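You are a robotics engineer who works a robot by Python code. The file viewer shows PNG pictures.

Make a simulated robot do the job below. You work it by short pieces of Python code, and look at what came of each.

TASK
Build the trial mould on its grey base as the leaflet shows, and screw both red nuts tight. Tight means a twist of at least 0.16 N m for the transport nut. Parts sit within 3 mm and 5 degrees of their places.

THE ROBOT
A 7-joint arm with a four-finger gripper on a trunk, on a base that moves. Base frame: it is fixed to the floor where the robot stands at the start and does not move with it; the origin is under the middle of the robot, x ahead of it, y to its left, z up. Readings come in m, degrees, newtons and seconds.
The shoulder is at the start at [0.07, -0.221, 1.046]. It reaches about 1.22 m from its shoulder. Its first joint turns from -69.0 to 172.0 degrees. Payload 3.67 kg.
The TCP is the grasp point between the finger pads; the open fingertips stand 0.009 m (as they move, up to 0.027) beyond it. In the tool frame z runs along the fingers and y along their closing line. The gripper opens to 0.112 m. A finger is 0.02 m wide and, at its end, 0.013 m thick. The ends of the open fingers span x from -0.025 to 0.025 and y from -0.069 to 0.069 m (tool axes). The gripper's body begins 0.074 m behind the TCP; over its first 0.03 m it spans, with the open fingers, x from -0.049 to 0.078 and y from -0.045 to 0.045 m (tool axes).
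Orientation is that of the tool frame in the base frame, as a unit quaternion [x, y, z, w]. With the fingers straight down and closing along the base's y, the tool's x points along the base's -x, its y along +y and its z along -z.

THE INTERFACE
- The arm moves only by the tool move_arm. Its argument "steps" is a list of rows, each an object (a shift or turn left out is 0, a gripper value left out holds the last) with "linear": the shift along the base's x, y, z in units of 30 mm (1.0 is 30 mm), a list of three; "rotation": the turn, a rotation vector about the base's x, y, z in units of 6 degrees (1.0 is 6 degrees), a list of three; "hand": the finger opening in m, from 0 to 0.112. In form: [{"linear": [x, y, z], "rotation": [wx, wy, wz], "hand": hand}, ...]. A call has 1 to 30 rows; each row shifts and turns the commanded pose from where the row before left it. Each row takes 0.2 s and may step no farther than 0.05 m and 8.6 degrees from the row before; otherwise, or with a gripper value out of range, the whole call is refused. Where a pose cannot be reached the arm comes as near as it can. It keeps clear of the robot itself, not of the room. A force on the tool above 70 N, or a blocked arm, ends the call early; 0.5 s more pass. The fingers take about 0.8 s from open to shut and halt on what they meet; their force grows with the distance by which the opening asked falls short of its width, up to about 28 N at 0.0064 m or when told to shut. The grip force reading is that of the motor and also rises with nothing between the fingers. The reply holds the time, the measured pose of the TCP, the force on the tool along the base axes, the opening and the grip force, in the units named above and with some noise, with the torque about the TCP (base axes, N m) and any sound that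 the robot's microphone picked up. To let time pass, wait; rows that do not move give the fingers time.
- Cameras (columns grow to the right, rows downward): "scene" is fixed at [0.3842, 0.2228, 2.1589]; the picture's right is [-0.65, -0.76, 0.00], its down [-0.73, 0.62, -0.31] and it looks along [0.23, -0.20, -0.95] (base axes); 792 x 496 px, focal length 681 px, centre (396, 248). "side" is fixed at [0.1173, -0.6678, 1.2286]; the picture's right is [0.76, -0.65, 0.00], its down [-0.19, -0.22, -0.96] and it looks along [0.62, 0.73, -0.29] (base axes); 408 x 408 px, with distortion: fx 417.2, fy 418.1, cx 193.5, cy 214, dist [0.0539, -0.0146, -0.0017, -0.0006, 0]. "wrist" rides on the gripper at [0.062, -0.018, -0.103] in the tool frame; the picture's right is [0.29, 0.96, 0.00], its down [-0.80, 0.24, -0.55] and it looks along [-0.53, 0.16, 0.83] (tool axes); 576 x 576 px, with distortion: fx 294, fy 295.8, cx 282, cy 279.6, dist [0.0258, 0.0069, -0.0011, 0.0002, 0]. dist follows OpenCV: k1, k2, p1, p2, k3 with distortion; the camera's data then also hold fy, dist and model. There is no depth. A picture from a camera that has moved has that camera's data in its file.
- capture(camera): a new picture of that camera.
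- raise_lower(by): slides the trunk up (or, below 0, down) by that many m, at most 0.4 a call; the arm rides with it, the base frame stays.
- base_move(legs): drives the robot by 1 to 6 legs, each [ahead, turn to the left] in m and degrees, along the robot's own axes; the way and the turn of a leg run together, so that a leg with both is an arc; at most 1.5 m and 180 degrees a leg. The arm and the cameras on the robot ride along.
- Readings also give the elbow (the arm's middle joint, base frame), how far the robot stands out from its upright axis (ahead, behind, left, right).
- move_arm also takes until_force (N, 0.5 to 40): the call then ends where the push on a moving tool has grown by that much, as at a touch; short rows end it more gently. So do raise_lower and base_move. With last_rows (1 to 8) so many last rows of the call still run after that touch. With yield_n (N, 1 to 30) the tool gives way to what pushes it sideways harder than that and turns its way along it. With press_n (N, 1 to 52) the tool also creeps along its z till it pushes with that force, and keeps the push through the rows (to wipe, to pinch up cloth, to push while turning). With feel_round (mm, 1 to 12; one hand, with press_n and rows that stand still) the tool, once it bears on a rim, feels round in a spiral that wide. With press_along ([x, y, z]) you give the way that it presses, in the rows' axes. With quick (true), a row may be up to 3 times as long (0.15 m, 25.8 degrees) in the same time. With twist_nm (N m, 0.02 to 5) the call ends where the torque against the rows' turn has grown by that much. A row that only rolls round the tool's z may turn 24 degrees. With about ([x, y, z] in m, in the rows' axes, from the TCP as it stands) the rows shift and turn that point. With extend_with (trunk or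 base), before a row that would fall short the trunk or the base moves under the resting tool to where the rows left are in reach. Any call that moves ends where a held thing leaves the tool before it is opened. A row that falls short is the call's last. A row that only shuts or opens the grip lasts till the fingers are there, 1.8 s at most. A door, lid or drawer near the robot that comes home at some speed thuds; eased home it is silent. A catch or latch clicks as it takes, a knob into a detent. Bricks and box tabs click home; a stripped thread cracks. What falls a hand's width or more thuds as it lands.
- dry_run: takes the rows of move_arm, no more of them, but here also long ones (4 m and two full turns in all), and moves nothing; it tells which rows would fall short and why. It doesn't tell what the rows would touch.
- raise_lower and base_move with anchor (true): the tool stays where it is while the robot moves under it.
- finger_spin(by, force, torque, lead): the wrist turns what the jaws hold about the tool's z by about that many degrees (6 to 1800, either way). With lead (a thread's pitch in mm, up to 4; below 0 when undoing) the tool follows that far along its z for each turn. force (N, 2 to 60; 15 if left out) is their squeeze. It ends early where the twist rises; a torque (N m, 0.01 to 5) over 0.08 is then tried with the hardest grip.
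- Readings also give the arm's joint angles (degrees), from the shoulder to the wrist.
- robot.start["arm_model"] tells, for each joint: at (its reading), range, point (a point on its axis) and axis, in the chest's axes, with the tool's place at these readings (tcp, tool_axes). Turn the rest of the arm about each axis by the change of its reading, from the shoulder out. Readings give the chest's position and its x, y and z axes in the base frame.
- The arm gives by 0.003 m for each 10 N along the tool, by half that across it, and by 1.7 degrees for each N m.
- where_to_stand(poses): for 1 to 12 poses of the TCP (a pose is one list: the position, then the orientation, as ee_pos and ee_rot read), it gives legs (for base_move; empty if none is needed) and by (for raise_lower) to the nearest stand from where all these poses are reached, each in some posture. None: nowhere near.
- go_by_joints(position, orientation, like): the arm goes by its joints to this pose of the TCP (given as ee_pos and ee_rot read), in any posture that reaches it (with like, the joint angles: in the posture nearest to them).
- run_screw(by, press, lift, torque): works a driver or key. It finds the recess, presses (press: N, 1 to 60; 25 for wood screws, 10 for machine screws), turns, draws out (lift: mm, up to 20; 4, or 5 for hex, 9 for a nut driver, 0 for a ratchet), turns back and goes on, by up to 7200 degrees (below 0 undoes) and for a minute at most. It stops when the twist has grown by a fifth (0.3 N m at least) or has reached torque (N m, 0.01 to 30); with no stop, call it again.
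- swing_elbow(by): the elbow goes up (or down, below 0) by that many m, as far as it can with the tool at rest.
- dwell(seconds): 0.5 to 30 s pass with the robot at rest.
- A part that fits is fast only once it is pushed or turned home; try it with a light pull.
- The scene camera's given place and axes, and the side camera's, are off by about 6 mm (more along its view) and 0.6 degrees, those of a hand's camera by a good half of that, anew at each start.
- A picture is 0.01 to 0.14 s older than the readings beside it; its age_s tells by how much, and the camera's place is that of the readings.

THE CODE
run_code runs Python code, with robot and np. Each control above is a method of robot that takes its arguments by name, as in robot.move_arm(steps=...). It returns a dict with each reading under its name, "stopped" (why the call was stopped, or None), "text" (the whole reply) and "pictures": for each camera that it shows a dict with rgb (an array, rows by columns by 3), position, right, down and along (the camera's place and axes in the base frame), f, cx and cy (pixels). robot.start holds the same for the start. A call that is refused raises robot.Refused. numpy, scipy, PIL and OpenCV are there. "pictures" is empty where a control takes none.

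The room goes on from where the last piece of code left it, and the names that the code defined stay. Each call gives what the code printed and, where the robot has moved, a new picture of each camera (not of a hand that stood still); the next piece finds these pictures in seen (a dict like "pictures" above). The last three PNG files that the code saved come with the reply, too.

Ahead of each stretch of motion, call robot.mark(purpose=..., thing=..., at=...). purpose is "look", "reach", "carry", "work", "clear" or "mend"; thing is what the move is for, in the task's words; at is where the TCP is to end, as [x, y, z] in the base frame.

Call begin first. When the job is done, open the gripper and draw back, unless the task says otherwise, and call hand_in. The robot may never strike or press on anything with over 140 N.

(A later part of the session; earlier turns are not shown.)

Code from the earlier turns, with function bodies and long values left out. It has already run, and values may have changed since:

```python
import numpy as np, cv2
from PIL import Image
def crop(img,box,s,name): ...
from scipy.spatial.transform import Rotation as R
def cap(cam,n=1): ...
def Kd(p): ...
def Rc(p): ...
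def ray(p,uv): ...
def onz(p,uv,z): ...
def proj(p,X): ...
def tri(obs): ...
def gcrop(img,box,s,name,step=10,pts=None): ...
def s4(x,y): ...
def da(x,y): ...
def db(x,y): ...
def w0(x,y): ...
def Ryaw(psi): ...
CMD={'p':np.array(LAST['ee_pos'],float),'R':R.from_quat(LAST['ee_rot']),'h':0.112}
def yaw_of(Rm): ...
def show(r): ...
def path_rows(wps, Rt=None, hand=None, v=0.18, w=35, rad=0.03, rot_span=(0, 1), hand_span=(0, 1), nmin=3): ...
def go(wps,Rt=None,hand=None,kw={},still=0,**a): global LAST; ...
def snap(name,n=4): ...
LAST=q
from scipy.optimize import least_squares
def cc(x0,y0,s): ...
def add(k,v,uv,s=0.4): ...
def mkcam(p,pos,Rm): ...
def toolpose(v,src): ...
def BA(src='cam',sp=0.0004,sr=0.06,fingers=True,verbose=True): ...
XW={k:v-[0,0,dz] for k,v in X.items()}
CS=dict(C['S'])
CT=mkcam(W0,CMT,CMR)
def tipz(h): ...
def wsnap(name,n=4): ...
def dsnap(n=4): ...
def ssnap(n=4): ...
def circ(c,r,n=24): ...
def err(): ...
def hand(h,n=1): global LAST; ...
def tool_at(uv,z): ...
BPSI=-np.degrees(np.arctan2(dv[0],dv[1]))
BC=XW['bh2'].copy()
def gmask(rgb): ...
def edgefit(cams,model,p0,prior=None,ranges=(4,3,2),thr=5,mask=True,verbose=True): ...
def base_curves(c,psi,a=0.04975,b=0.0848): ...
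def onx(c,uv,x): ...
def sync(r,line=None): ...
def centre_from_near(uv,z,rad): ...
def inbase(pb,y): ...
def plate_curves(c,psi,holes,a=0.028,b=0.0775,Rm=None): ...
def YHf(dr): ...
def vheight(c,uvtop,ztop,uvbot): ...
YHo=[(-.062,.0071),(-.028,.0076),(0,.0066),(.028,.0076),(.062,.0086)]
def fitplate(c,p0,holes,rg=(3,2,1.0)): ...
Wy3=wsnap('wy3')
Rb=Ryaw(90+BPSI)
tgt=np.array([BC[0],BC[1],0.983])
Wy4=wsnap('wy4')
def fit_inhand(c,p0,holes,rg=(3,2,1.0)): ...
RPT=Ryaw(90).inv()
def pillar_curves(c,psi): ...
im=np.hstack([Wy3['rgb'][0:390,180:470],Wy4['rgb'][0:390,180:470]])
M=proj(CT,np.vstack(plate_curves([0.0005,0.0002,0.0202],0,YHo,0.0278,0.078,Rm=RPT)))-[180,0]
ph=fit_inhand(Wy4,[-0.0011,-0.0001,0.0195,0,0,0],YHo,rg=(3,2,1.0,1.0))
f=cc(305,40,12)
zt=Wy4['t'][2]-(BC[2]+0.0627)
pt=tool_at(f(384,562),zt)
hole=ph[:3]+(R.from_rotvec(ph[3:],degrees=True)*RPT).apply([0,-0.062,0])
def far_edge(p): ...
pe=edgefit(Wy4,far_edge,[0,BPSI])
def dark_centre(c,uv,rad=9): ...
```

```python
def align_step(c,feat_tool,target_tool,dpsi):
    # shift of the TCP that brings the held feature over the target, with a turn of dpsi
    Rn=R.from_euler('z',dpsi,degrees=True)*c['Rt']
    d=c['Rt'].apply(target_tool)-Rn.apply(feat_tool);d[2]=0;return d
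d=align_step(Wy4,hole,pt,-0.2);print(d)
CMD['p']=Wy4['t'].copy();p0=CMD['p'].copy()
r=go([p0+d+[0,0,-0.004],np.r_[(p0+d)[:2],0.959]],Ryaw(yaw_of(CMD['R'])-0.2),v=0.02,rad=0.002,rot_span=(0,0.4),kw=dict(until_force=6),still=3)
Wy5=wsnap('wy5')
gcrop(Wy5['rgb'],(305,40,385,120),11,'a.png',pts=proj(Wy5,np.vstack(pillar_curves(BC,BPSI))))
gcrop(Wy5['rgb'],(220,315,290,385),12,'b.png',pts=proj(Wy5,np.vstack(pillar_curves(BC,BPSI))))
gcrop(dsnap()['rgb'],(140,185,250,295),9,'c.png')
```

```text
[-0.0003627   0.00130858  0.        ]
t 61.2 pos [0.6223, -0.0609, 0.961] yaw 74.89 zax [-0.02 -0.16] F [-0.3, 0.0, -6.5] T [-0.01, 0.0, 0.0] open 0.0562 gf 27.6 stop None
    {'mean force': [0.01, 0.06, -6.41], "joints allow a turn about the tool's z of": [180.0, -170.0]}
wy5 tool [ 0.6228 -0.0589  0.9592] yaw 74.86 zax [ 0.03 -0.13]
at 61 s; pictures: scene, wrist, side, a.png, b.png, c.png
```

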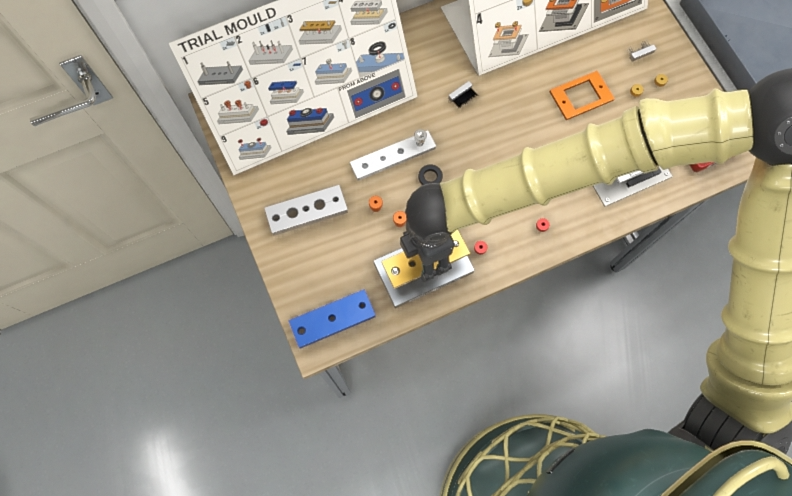

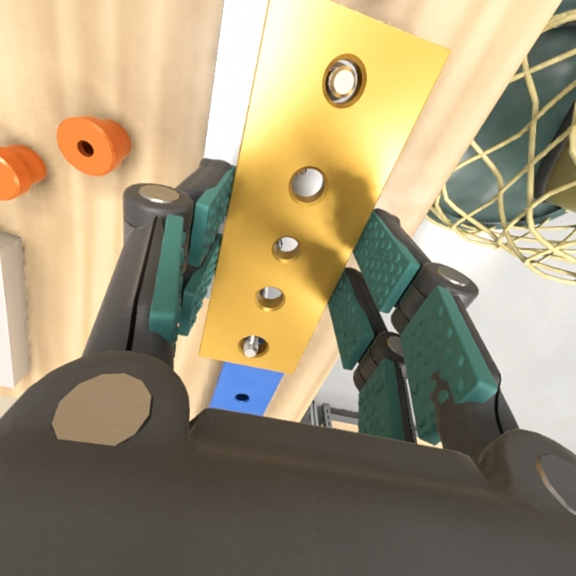

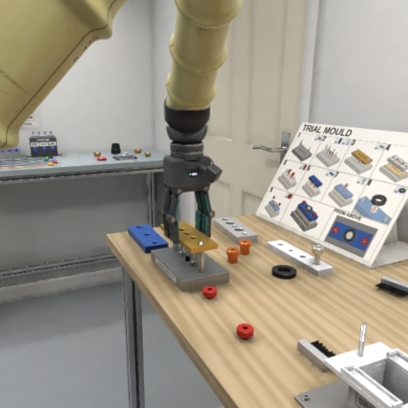

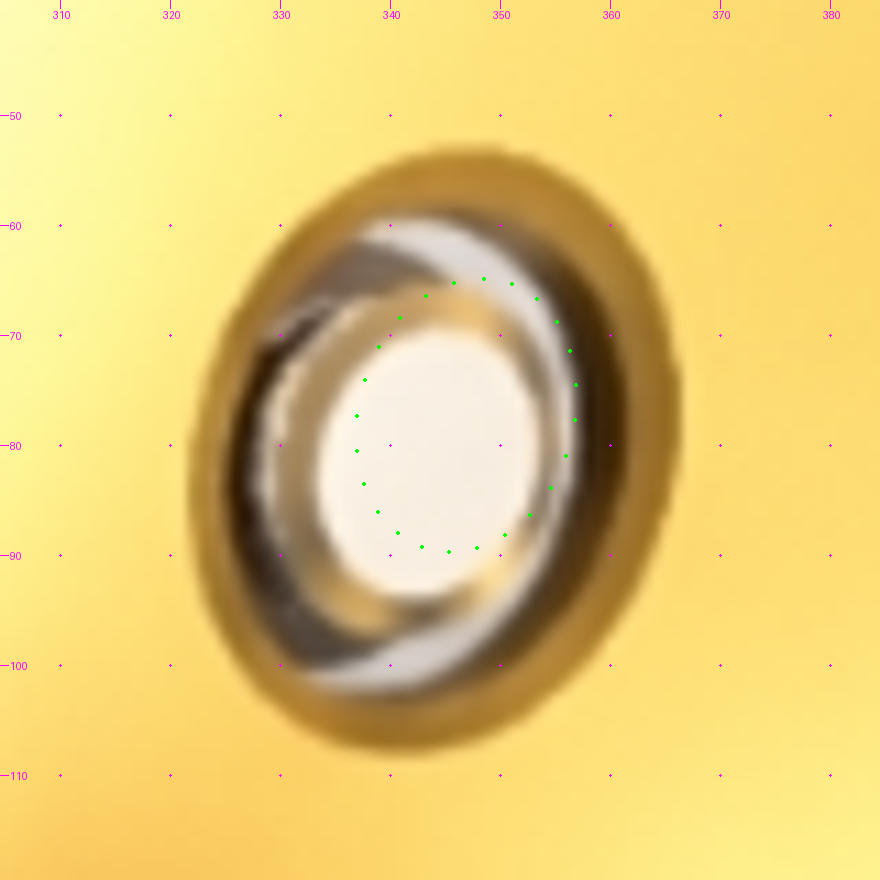

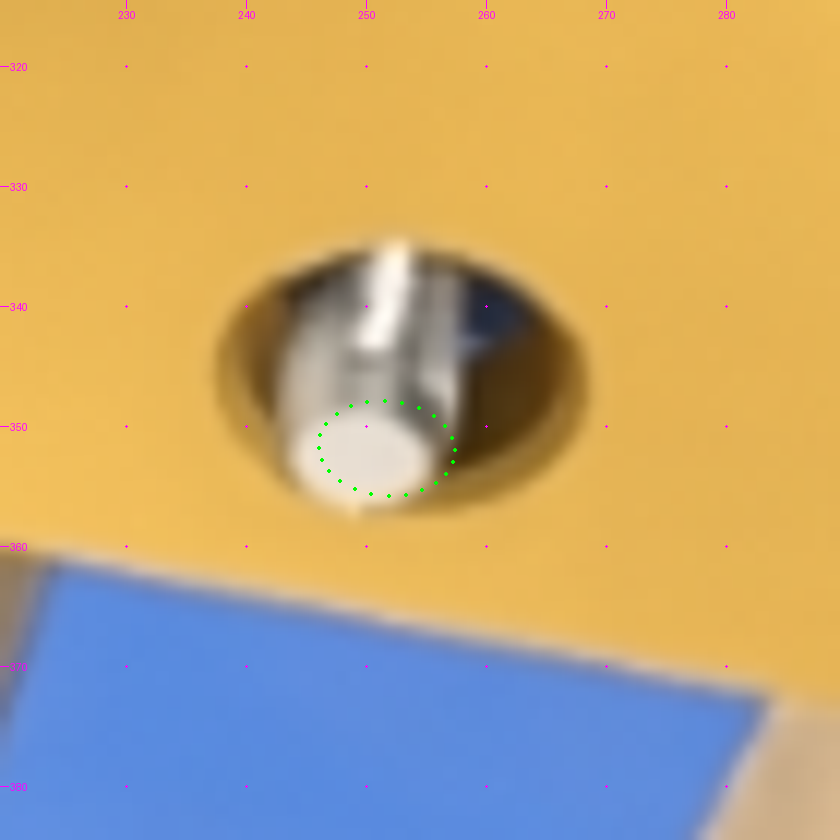

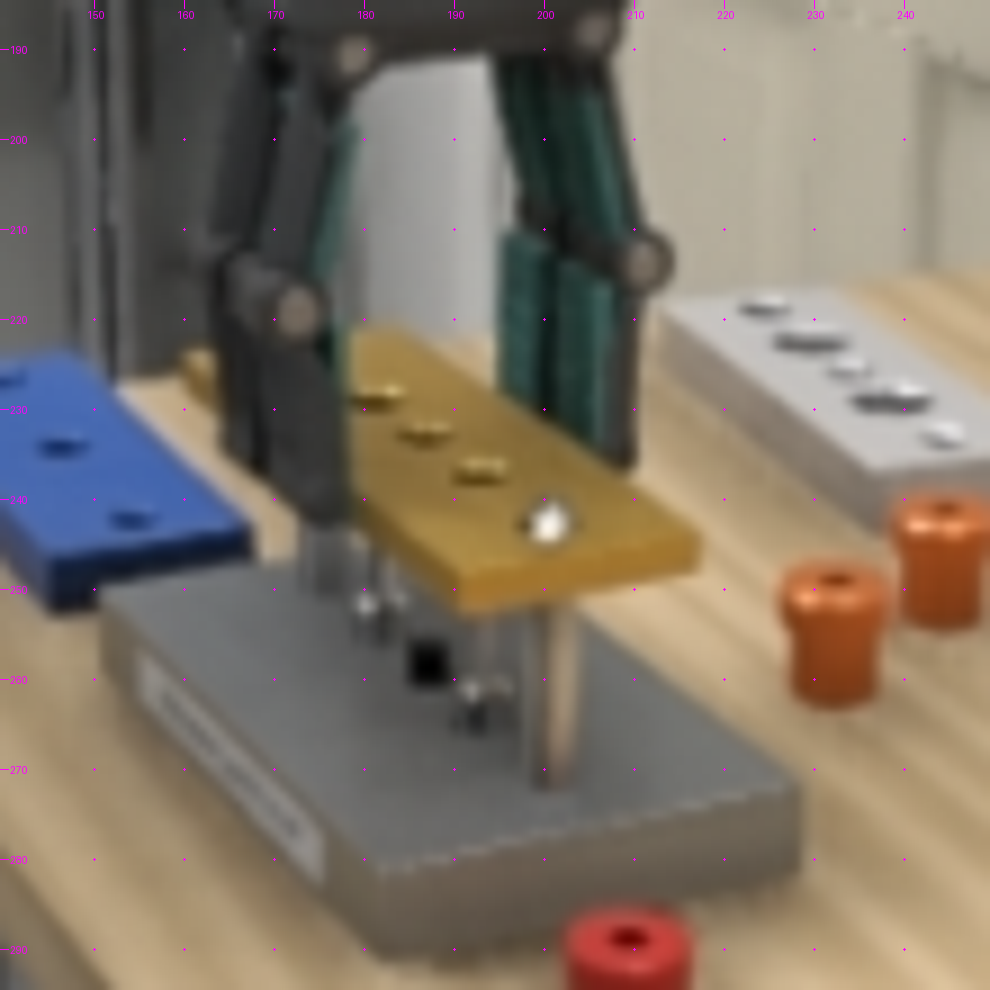

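```python
def studs(uvR,uvL):
    z=least_squares(lambda z:np.linalg.norm(tool_at(uvR,z[0])-tool_at(uvL,z[0]))-0.124,[0.014]).x[0]
    a,b=tool_at(uvR,z),tool_at(uvL,z);return a,b
def plate_ends(ph):
    Rm=R.from_rotvec(ph[3:],degrees=True)*RPT;return ph[:3]+Rm.apply([0,-0.062,0]),ph[:3]+Rm.apply([0,0.062,0])
def stud_align(c,ph,a,b):
    ha,hb_=plate_ends(ph);print('R',(a-ha).round(4),'L',(b-hb_).round(4))
    w1=c['Rt'].apply(b-a);w2=c['Rt'].apply(hb_-ha)
    dpsi=np.degrees(np.arctan2(w1[1],w1[0])-np.arctan2(w2[1],w2[0]))
    d=align_step(c,(ha+hb_)/2,(a+b)/2,dpsi);print('dpsi',dpsi,'d',d);return d,dpsi
a,b=studs(cc(305,40,11)(428,463),cc(220,315,12)(361,462))
d,dpsi=stud_align(Wy5,ph,a,b)
assert np.linalg.norm(d)<0.0015 and abs(dpsi)<0.6
CMD['p']=np.r_[BC[:2],0.9592]-d-np.r_[Wy5['Rt'].apply(ph[:3])[:2],0];p0=CMD['p'].copy()
r=go([p0+d+[0,0,-0.001],np.r_[(p0+d)[:2],0.906]],Ryaw(yaw_of(CMD['R'])+dpsi),v=0.015,rad=0.0005,rot_span=(0,0.05),kw=dict(until_force=10),still=2)
Wy6=wsnap('wy6')
gcrop(Wy6['rgb'],(120,0,480,400),3,'a.png',step=20)
gcrop(dsnap()['rgb'],(140,185,250,295),9,'c.png')
```

```text
R [-0.0001 -0.0009 -0.0045] L [-0.0001 -0.0013 -0.0049]
dpsi -0.20986275981062213 d [ 0.0011008  -0.00014612  0.        ]
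t 66.7 pos [0.624, -0.0605, 0.912] yaw 74.56 zax [-0.25 -0.05] F [-1.0, 0.8, -5.1] T [0.12, -0.05, 0.07] open 0.0562 gf 27.8 stop stopped in row 25: the force on the tool changed by as much as was asked; the commanded pose now lies on the row's line, as far along as the tool got
    {"joints allow a turn about the tool's z of": [180.0, -170.0], 'stopped in row 25': "the force on the tool changed by as much as was asked; the commanded pose now lies on the row's line, as far along as the tool got"}
wy6 tool [ 0.6241 -0.0598  0.9114] yaw 74.58 zax [-0.32 -0.05]
at 67 s; pictures: scene, wrist, side, a.png, c.png
```

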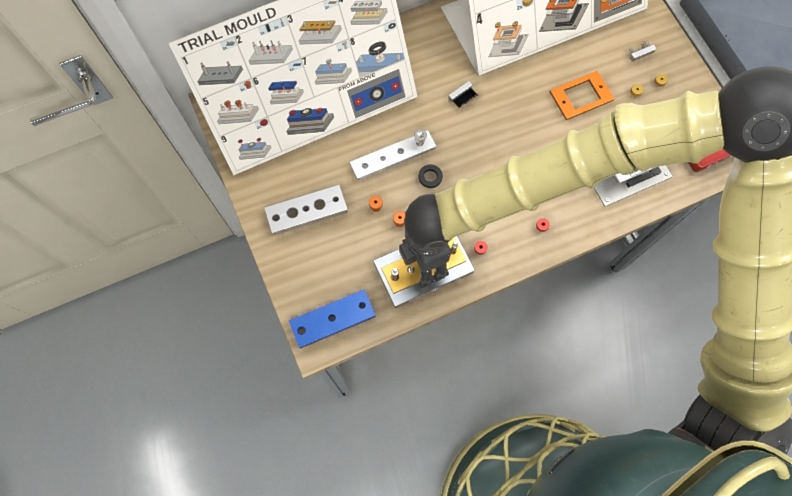

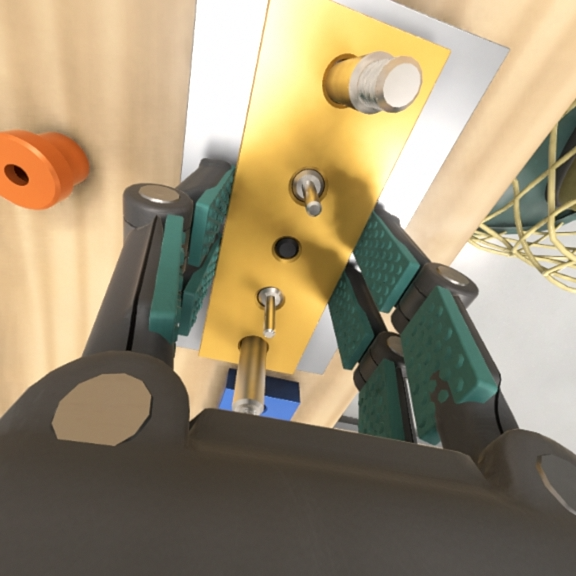

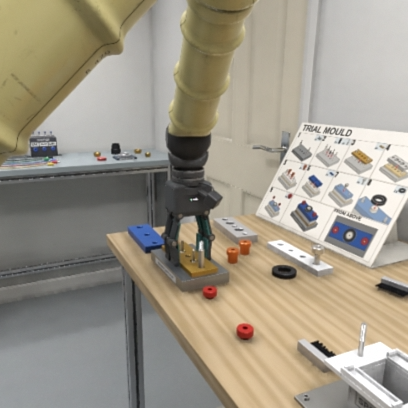

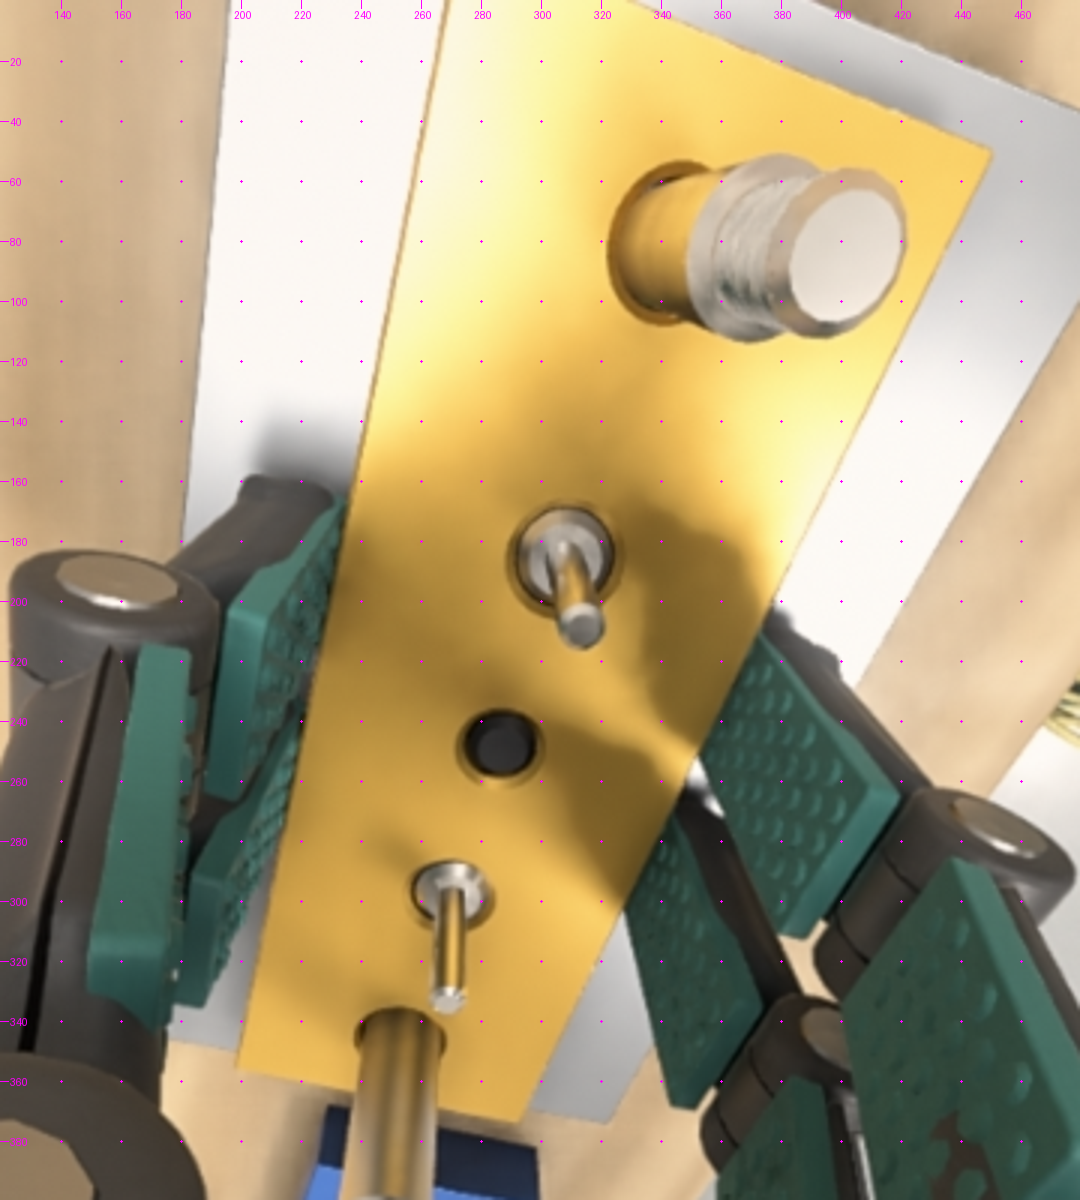

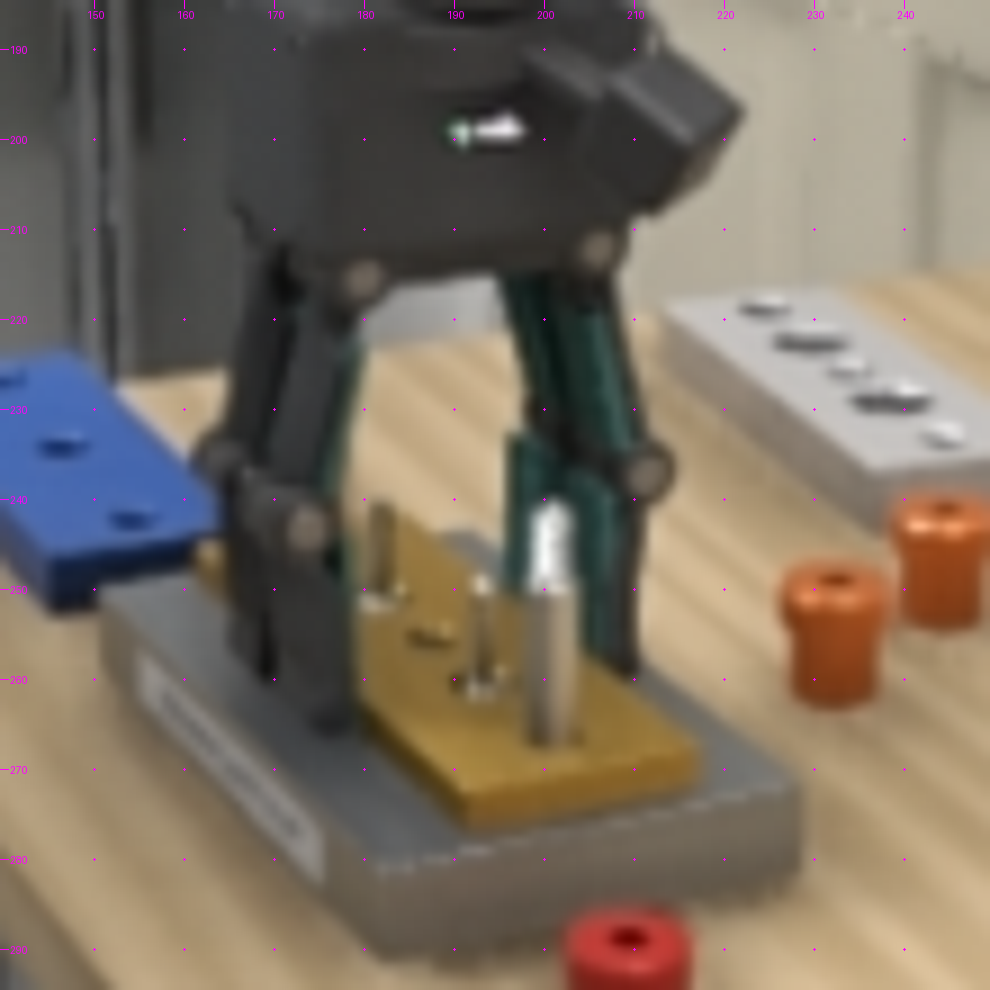

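```python
CMD['p']=np.array([0.6232,-0.0600,0.913])
robot.mark(purpose='clear',thing='yellow plate',at=(CMD['p']+[0,0,0.06]).tolist())
hand(0.07)
GC=XW['g3'].copy();GPSI=-21.7
tgt=np.array([GC[0],GC[1],0.925])
wp=[[CMD['p'][0],CMD['p'][1],0.985],[tgt[0],tgt[1],0.975],tgt]
robot.mark(purpose='reach',thing='grey plate',at=[tgt[0],tgt[1],0.887])
r=go(wp,Ryaw(90+GPSI),rad=[0.025,0.05],rot_span=(0.3,0.9),v=0.14,still=4)
Wg=wsnap('wg')
GH=[(-.062,.0071),(-.028,.0115),(0,.0066),(.028,.0115),(.062,.0086)]
pg=fitplate(Wg,np.r_[GC,GPSI],[],rg=(7,4,2,1))
print(Wg['Rt'].inv().apply(pg[:3]-Wg['t']),pg[3]+90-yaw_of(Wg['Rt']))
gcrop(Wg['rgb'],(150,0,450,400),3,'a.png',step=20,pts=proj(Wg,np.vstack(plate_curves(pg[:3],pg[3],GH,0.0278,0.078))))
gcrop(dsnap()['rgb'],(145,205,235,295),10,'b.png')
```

```text
t 67.5 pos [0.6239, -0.0604, 0.9119] yaw 74.56 zax [-0.23  0.11] F [0.6, 0.2, -0.2] T [0.02, -0.03, 0.02] open 0.0698 gf 0.1 stop None
    {'mean force': [-0.37, 0.18, -1.37], "joints allow a turn about the tool's z of": [180.0, -170.0]}
t 71.7 pos [0.8651, 0.0419, 0.9238] yaw 68.40 zax [-0.09 -0.06] F [0.2, -0.4, 1.0] T [-0.02, -0.01, -0.01] open 0.0698 gf 0.1 stop None
    {'mean force': [0.01, 0.1, 0.0], "joints allow a turn about the tool's z of": [180.0, -160.0]}
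wg tool [0.8658 0.0424 0.9234] yaw 68.45 zax [-0.22 -0.1 ]
numpy/_core/fromnumeric.py:3860: RuntimeWarning: Mean of empty slice.
  return _methods._mean(a, axis=axis, dtype=dtype,
numpy/_core/_methods.py:144: RuntimeWarning: invalid value encountered in scalar divide
  ret = ret.dtype.type(ret / rcount)
edgefit n 0 inl 0 med px nan [  0.8822  -0.0389   1.0127 -21.5659]
[ 0.06986543 -0.04487437 -0.08927616] -0.011707013940423394
at 72 s; pictures: scene, wrist, side, a.png, b.png
```

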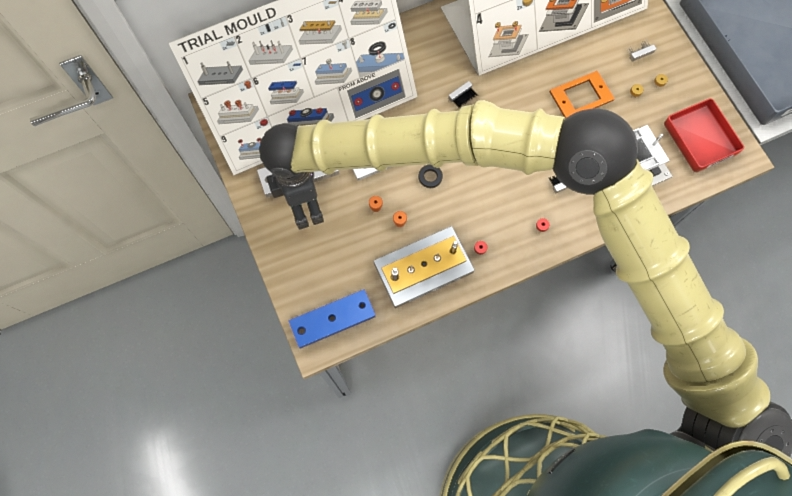

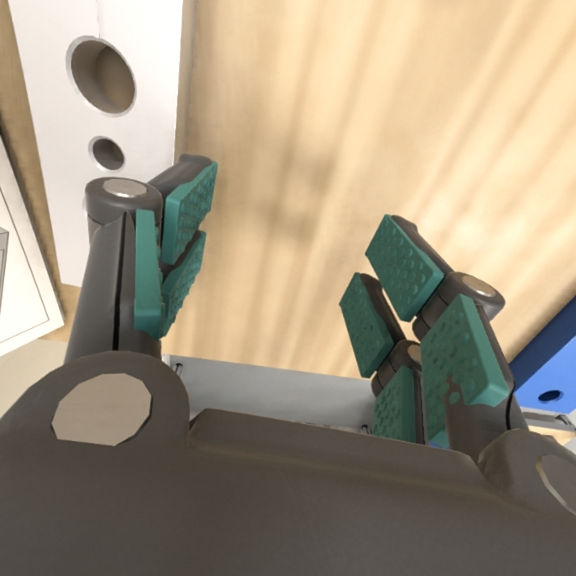

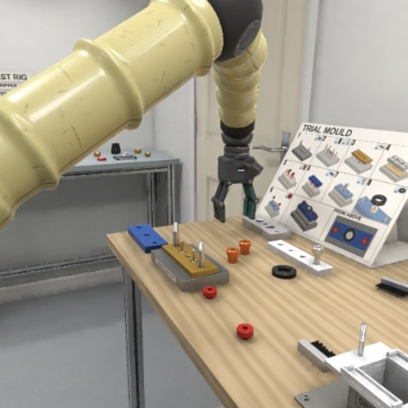

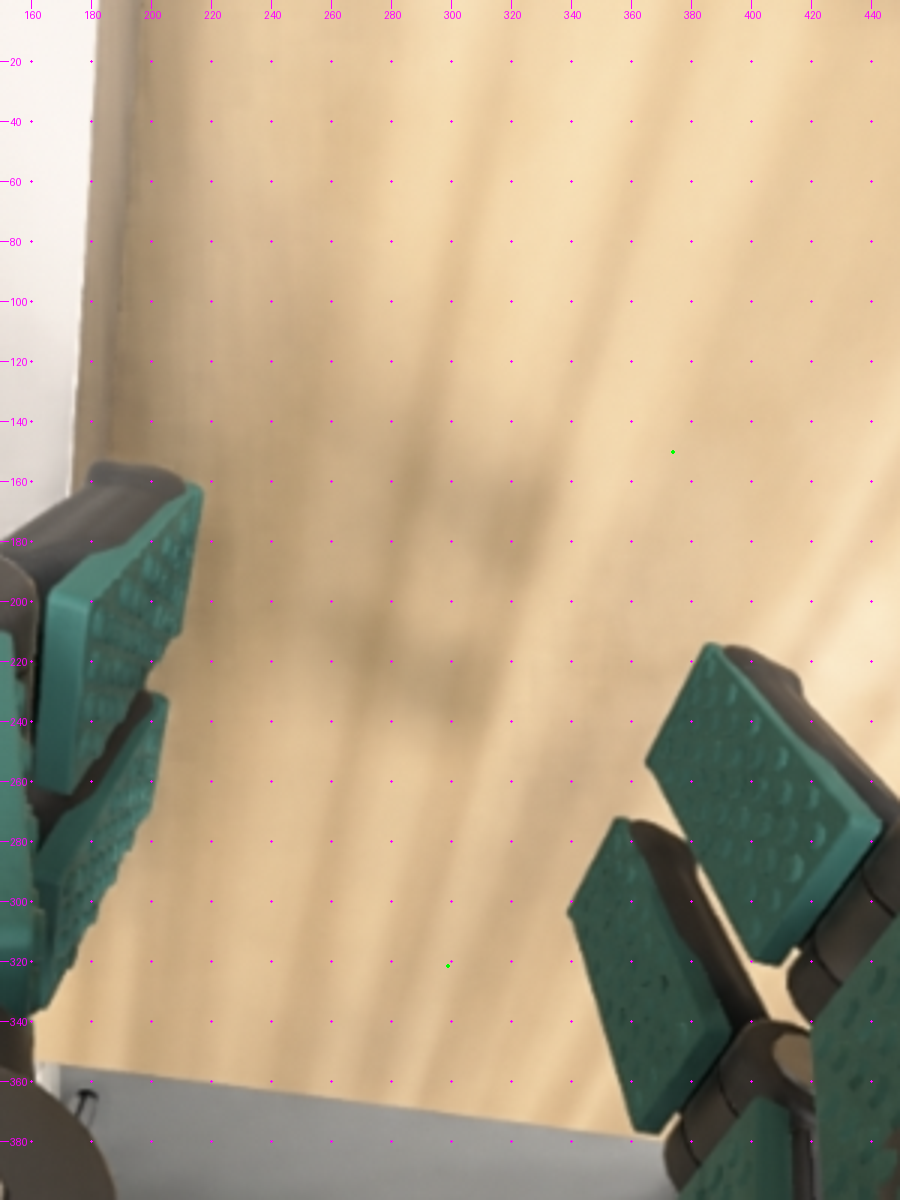

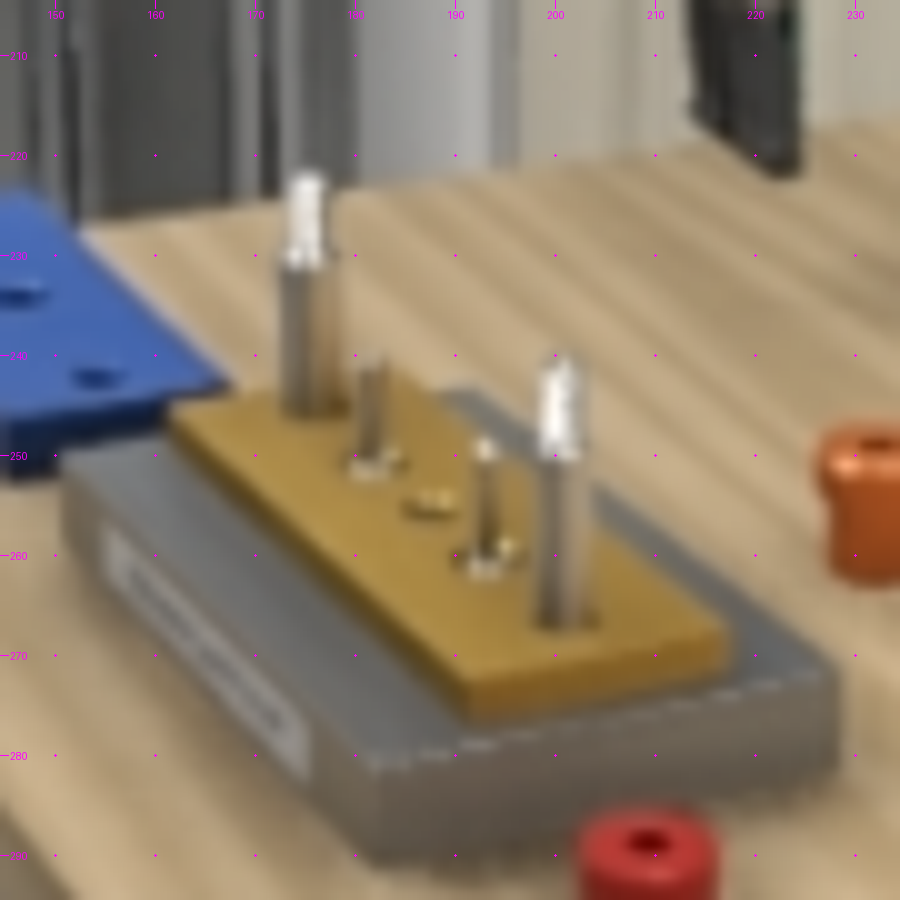

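```python
print(r['text'])
Sn2=ssnap(6);Dn2=dsnap(6)
c3=onz(Wg,(107,153),GC[2]);c4=onz(Wg,(102,77),GC[2]);print(c3,c4,np.linalg.norm(c3-c4))
psi0=-np.degrees(np.arctan2(*(c3-c4)[:2]));print(psi0)
pg=fitplate(Wg,np.r_[c3,psi0],GH,rg=(7,4,2,1))
gcrop(Wg['rgb'],(0,0,300,400),3,'a.png',step=20,pts=proj(Wg,np.vstack(plate_curves(pg[:3],pg[3],GH,0.0278,0.078))))
ks=['or1','or2','nut1','nut2','ring','b1','b2','b3','rNL','rNR','rFR','rFL','spruetop','bFL','bFR','bNR','bNL']
gcrop(Sn2['rgb'],(200,100,570,370),3.6,'b.png',step=50,pts=proj(Sn2,[XW[k] for k in ks]))
gcrop(Dn2['rgb'],(200,140,350,290),7,'c.png',pts=proj(Dn2,np.vstack(plate_curves(pg[:3],pg[3],[],0.0278,0.078))))
```

```text
time_s: 71.7
ee_pos: [0.8651, 0.0419, 0.9238]
ee_rot: [-0.562, 0.827, 0.0, -0.001]
ft_force: [0.2, -0.4, 1.0]
mean force: [0.01, 0.1, 0.0]
wrist_torque: [-0.02, -0.01, -0.01]
opening: 0.0698
gripper_force: 0.1
joint angles: [123.6, 5.3, 42.6, 73.6, -41.0, -66.7, -25.8]
elbow: [0.516, -0.2474, 1.3133]
joints allow a turn about the tool's z of: [180.0, -160.0]
trunk travel left (down, up): [-0.495, 0.345]
robot x, y, heading: [0.0016, 0.003, -0.1]
stands out: [0.932, 0.28, 0.3, 0.338]
chest position: [-0.0005, -0.0001, 1.0462]
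chest axes: [[1.0, 0.0, -0.0002], [0.0, 1.0, 0.0002], [0.0002, -0.0002, 1.0]]
[0.94149611 0.00329333 0.87813141] [ 0.93176332 -0.02279665  0.87813141] 0.027846254753644002
-20.457889583201442
edgefit n 71 inl 64 med px 0.14 [ 9.41300e-01  3.60000e-03  8.78800e-01 -2.06468e+01]
at 72 s; pictures: a.png, b.png, c.png
```

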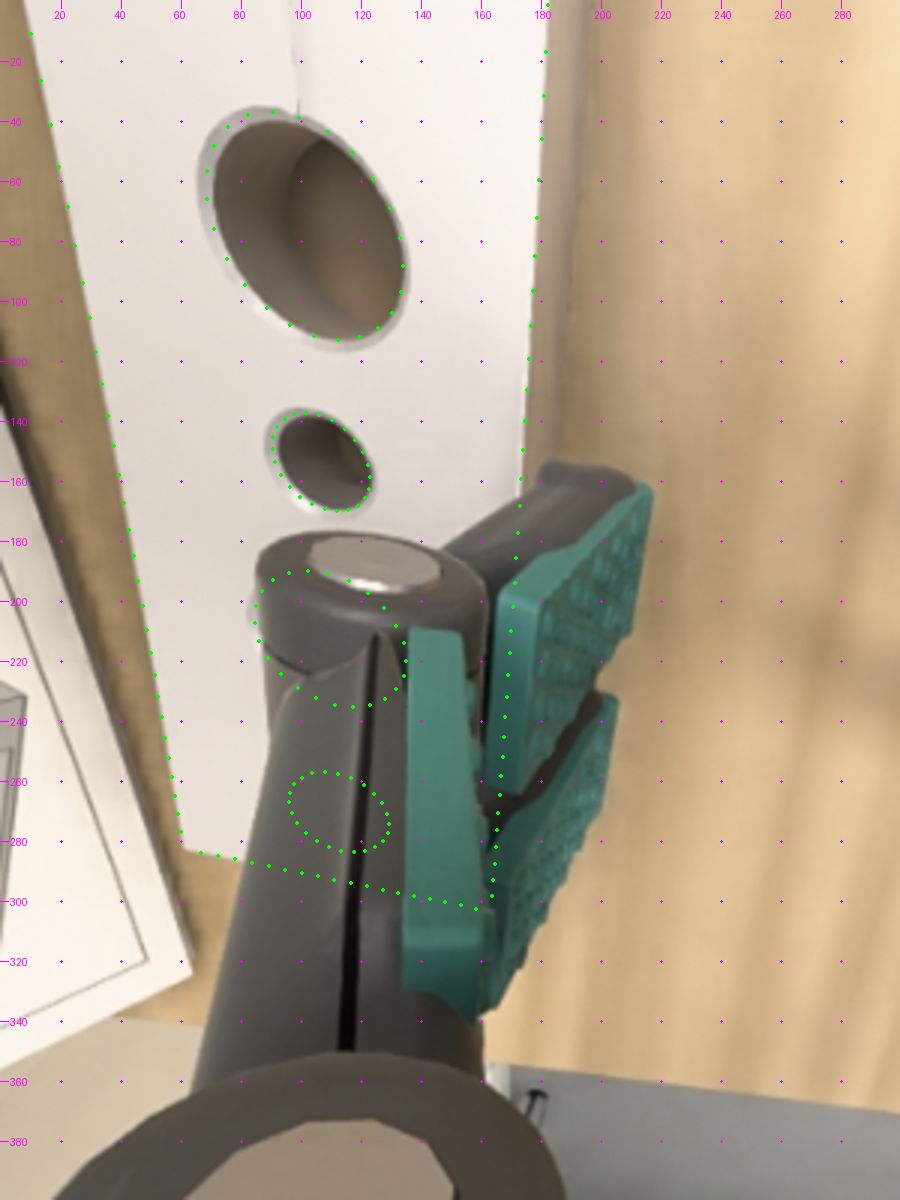

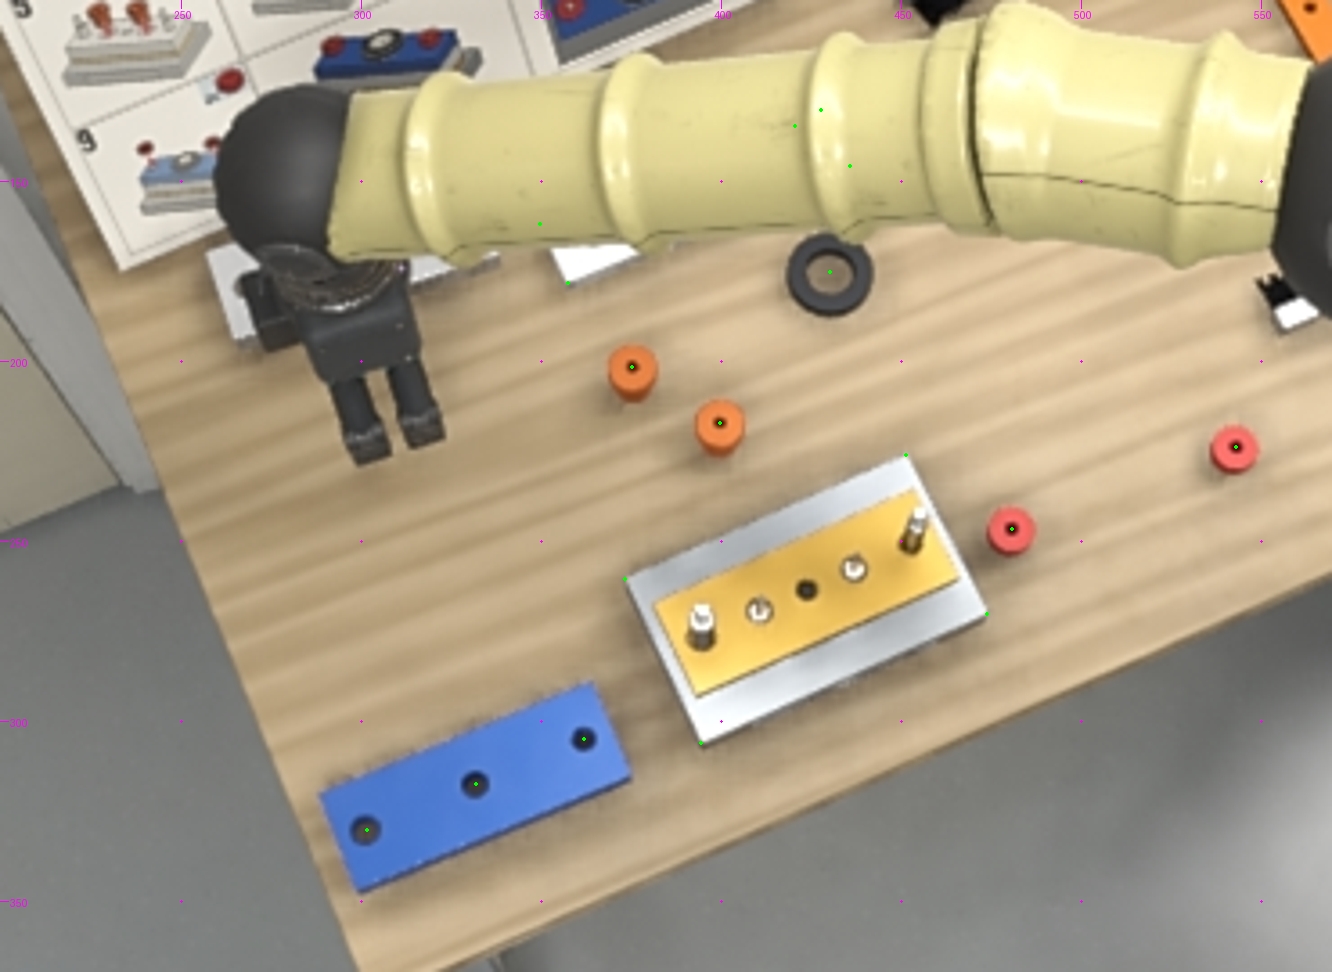

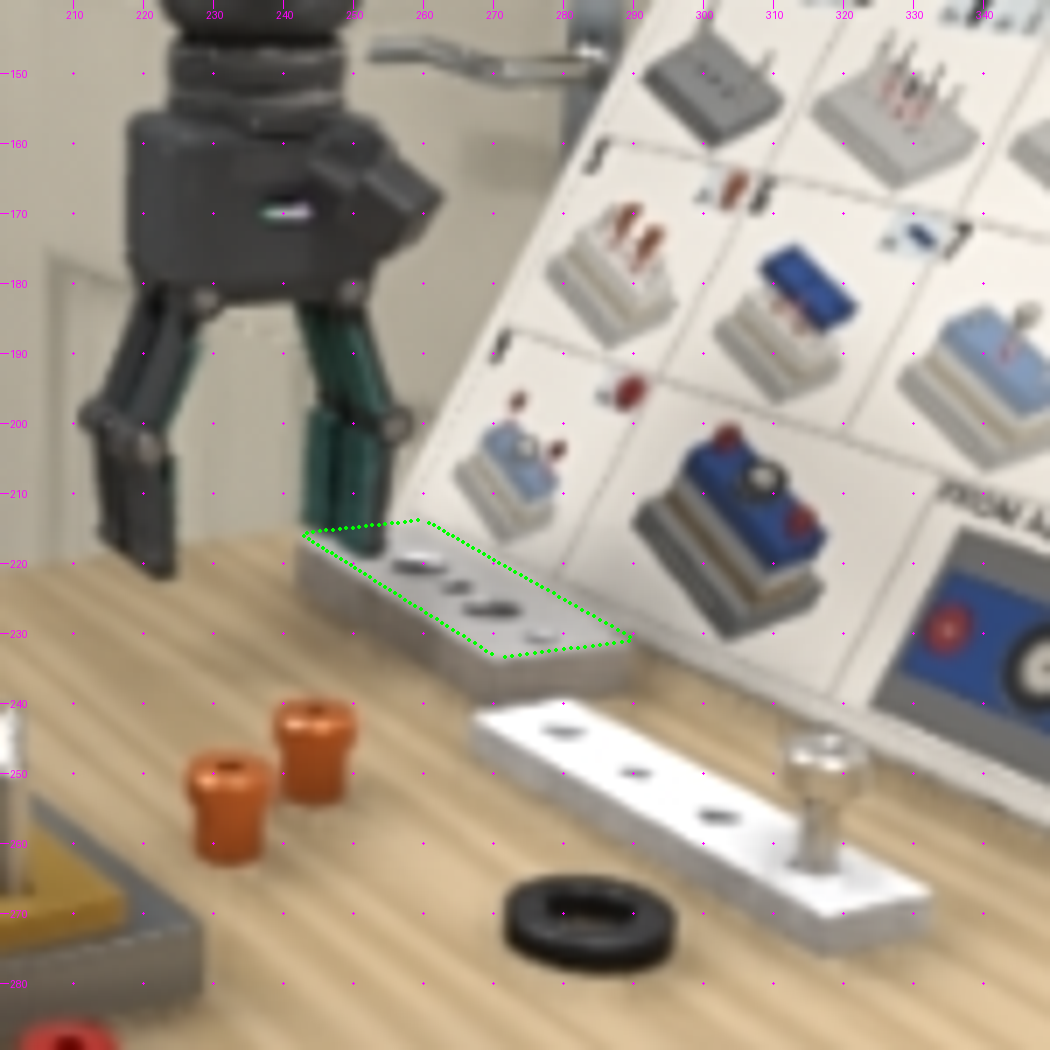

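```python
vv=R.from_euler('z',pg[3],degrees=True)
gaps=[]
for uv in [(63.5,324),(0,128)]:
    Q=onz(Wg,uv,0.860);l=vv.inv().apply(Q-pg[:3]);print(Q,l);gaps.append(l)
for uv in [(233.5,175),(416.5,96.5)]: print(vv.inv().apply(onz(CS,uv,0.860)-pg[:3]))
gap=np.interp(0.03,[gaps[1][1],gaps[0][1]],[gaps[1][0],gaps[0][0]]);print('gap from plate axis at finger',gap)
assert gap>0.052
CMD['p']=(Wg['t']+CMD['p']+np.array(LAST['ee_pos']))/3
tgt=np.array([pg[0]-0.0006,pg[1],0.917])
Rg=Ryaw(yaw_of(CMD['R'])+pg[3]+90-yaw_of(Wg['Rt']))
wp=[[tgt[0],tgt[1],0.93],tgt]
rows,_,_=path_rows(wp+[[tgt[0],tgt[1],0.887]],Rg);t=robot.dry_run(steps=rows)['text'];print(t);assert 'every row' in t
robot.mark(purpose='reach',thing='grey plate',at=[tgt[0],tgt[1],0.888])
r=go(wp,Rg,v=0.08,rad=0.03,still=4)
Wg=wsnap('wg1')
GH=[(-.062,.0072),(-.028,.0121),(0,.0072),(.028,.0121),(.062,.0087)]
pg=fitplate(Wg,pg,GH,rg=(7,4,2,1))
print(Wg['Rt'].inv().apply(pg[:3]-Wg['t']),pg[3]+90-yaw_of(Wg['Rt']))
gcrop(Wg['rgb'],(100,0,450,400),3,'a.png',step=20,pts=proj(Wg,np.vstack(plate_curves(pg[:3],pg[3],GH,0.0278,0.078))))
```

```text
[1.02803458 0.111923   0.86      ] [ 0.04293063  0.13196592 -0.0188255 ]
[ 0.99581028 -0.00764624  0.86      ] [ 0.05493679  0.0087139  -0.0188255 ]
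[ 0.04003919  0.12815794 -0.0188255 ]
[ 0.08769319 -0.28944784 -0.0188255 ]
gap from plate axis at finger 0.05286328075759712
every row is in reach
t 74.2 pos [0.9401, 0.0041, 0.9164] yaw 69.48 zax [-0.51 -0.07] F [-0.1, -0.7, 0.5] T [0.02, 0.03, 0.01] open 0.0698 gf 0.1 stop None
    {'mean force': [-0.07, -0.18, -0.25], "joints allow a turn about the tool's z of": [230.0, -140.0]}
wg1 tool [0.9405 0.0041 0.9156] yaw 69.49 zax [-0.4   0.02]
edgefit n 178 inl 147 med px 0.29 [ 9.41600e-01  3.80000e-03  8.78000e-01 -2.06446e+01]
[-0.00019216 -0.00134688  0.03756944] -0.13745166969530942
at 74 s; pictures: scene, wrist, side, a.png
```

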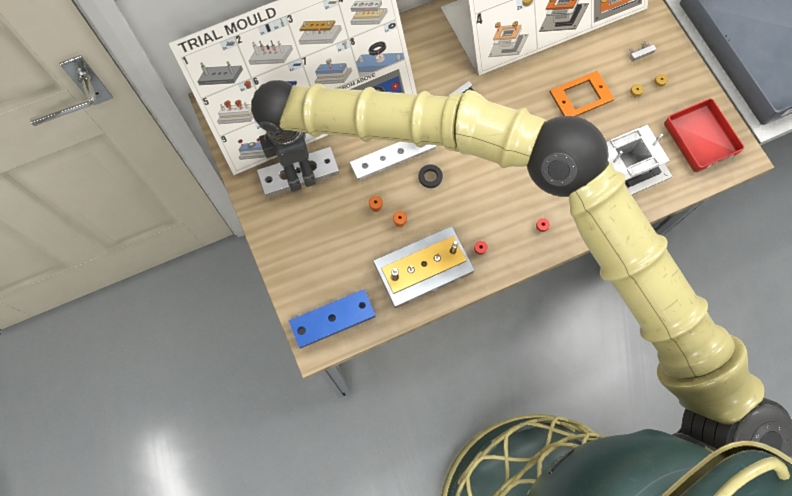

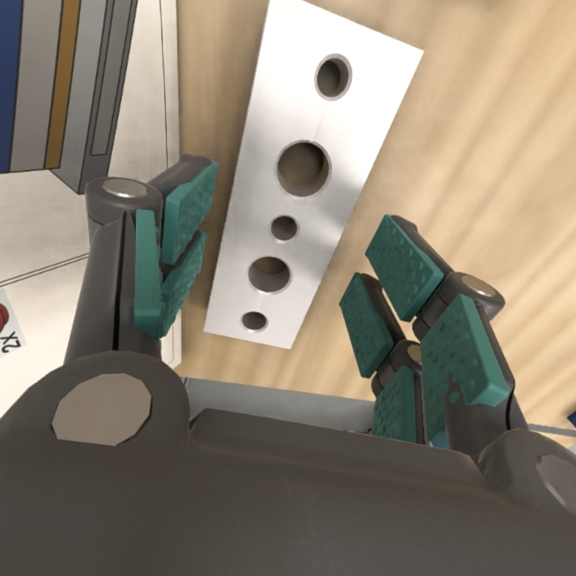

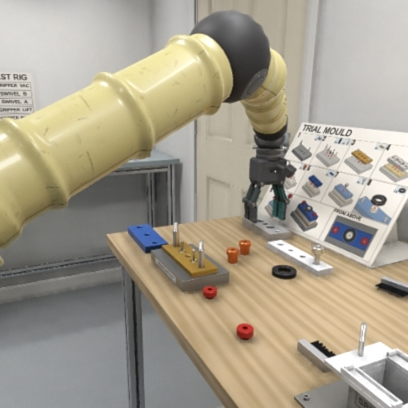

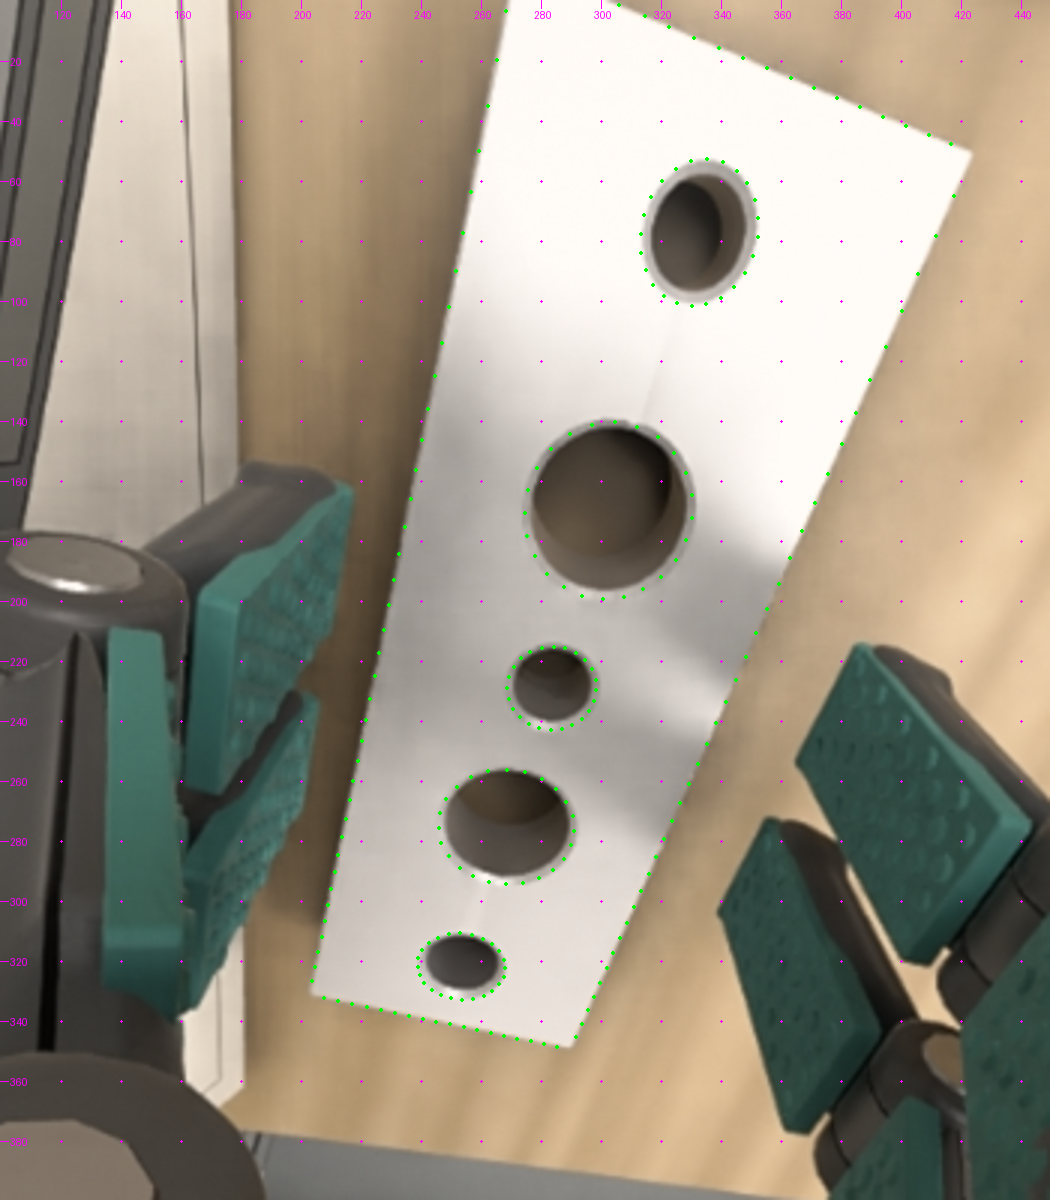

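```python
CMD['p']=Wg['t'].copy()
tgt=np.array([pg[0],pg[1],pg[2]+0.0105])
r=go([tgt+[0,0,0.016],tgt],Ryaw(yaw_of(CMD['R'])-0.14),hand=0.065,hand_span=(0,0.4),v=0.035,rad=0.006,still=3)
Wg2=wsnap('wg2');ph=fit_inhand(Wg2,[0,0,0.0105,0,0,0],GH,rg=(7,4,2,1,1))
assert np.linalg.norm(ph[:2])<0.003
r=hand(0.0)
Wg3=wsnap('wg3');ph=fit_inhand(Wg3,ph,GH,rg=(5,3,2,1,1))
assert 0.053<r['opening']<0.058
CMD['p']=(Wg3['t']+CMD['p'])/2
tgt=np.array([BC[0],BC[1],0.987])-np.r_[Rb.apply(ph[:3])[:2],0]
robot.mark(purpose='carry',thing='grey plate',at=[tgt[0],tgt[1],0.922])
r=go([[CMD['p'][0],CMD['p'][1],0.95],[0.80,-0.025,1.008],[tgt[0],tgt[1],1.008],tgt],Ryaw(90+BPSI-0.15),v=0.12,rad=[0.04,0.08,0.03],rot_span=(0.2,0.9),still=4)
Wg4=wsnap('wg4');ph=fit_inhand(Wg4,ph,GH,rg=(5,3,2,1,1))
gcrop(Wg4['rgb'],(305,40,385,120),12,'a.png',pts=proj(Wg4,np.vstack(pillar_curves(BC,BPSI))))
gcrop(dsnap()['rgb'],(140,185,250,295),9,'b.png')
```

```text
t 76.1 pos [0.9421, 0.0033, 0.8887] yaw 69.48 zax [-0.51 -0.07] F [-1.1, -0.5, 0.1] T [-0.02, -0.02, -0.03] open 0.0647 gf 0.1 stop None
    {'mean force': [-0.29, 0.39, 0.14], "joints allow a turn about the tool's z of": [230.0, -140.0]}
wg2 tool [0.9413 0.0047 0.8881] yaw 69.34 zax [-0.4  -0.01]
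edgefit n 139 inl 109 med px 0.27 [-2.000e-04  3.000e-04  1.050e-02  9.592e-01  1.357e-01  6.370e-02]
t 77.1 pos [0.9423, 0.0031, 0.8885] yaw 69.48 zax [-0.51 -0.07] F [0.6, -0.3, 0.4] T [0.22, -0.04, -0.04] open 0.0559 gf 27.5 stop None
    {'mean force': [-0.7, 0.25, 0.85], "joints allow a turn about the tool's z of": [230.0, -140.0]}
wg3 tool [0.9415 0.0045 0.8879] yaw 69.34 zax [-0.42 -0.  ]
edgefit n 136 inl 105 med px 0.26 [-1.000e-04  3.000e-04  1.040e-02  9.743e-01  8.000e-04  1.351e-01]
t 82.4 pos [0.6246, -0.0595, 0.9881] yaw 74.56 zax [-0.23  0.11] F [-0.2, 0.5, -4.5] T [-0.03, 0.0, 0.02] open 0.0559 gf 27.7 stop None
    {'mean force': [-0.02, 0.11, -4.17], "joints allow a turn about the tool's z of": [180.0, -170.0]}
wg4 tool [ 0.6254 -0.0577  0.9883] yaw 74.67 zax [-0.22  0.17]
edgefit n 137 inl 115 med px 0.22 [ 1.000e-04  4.000e-04  1.090e-02  8.188e-01 -3.916e-01  1.689e-01]
at 82 s; pictures: scene, wrist, side, a.png, b.png
```

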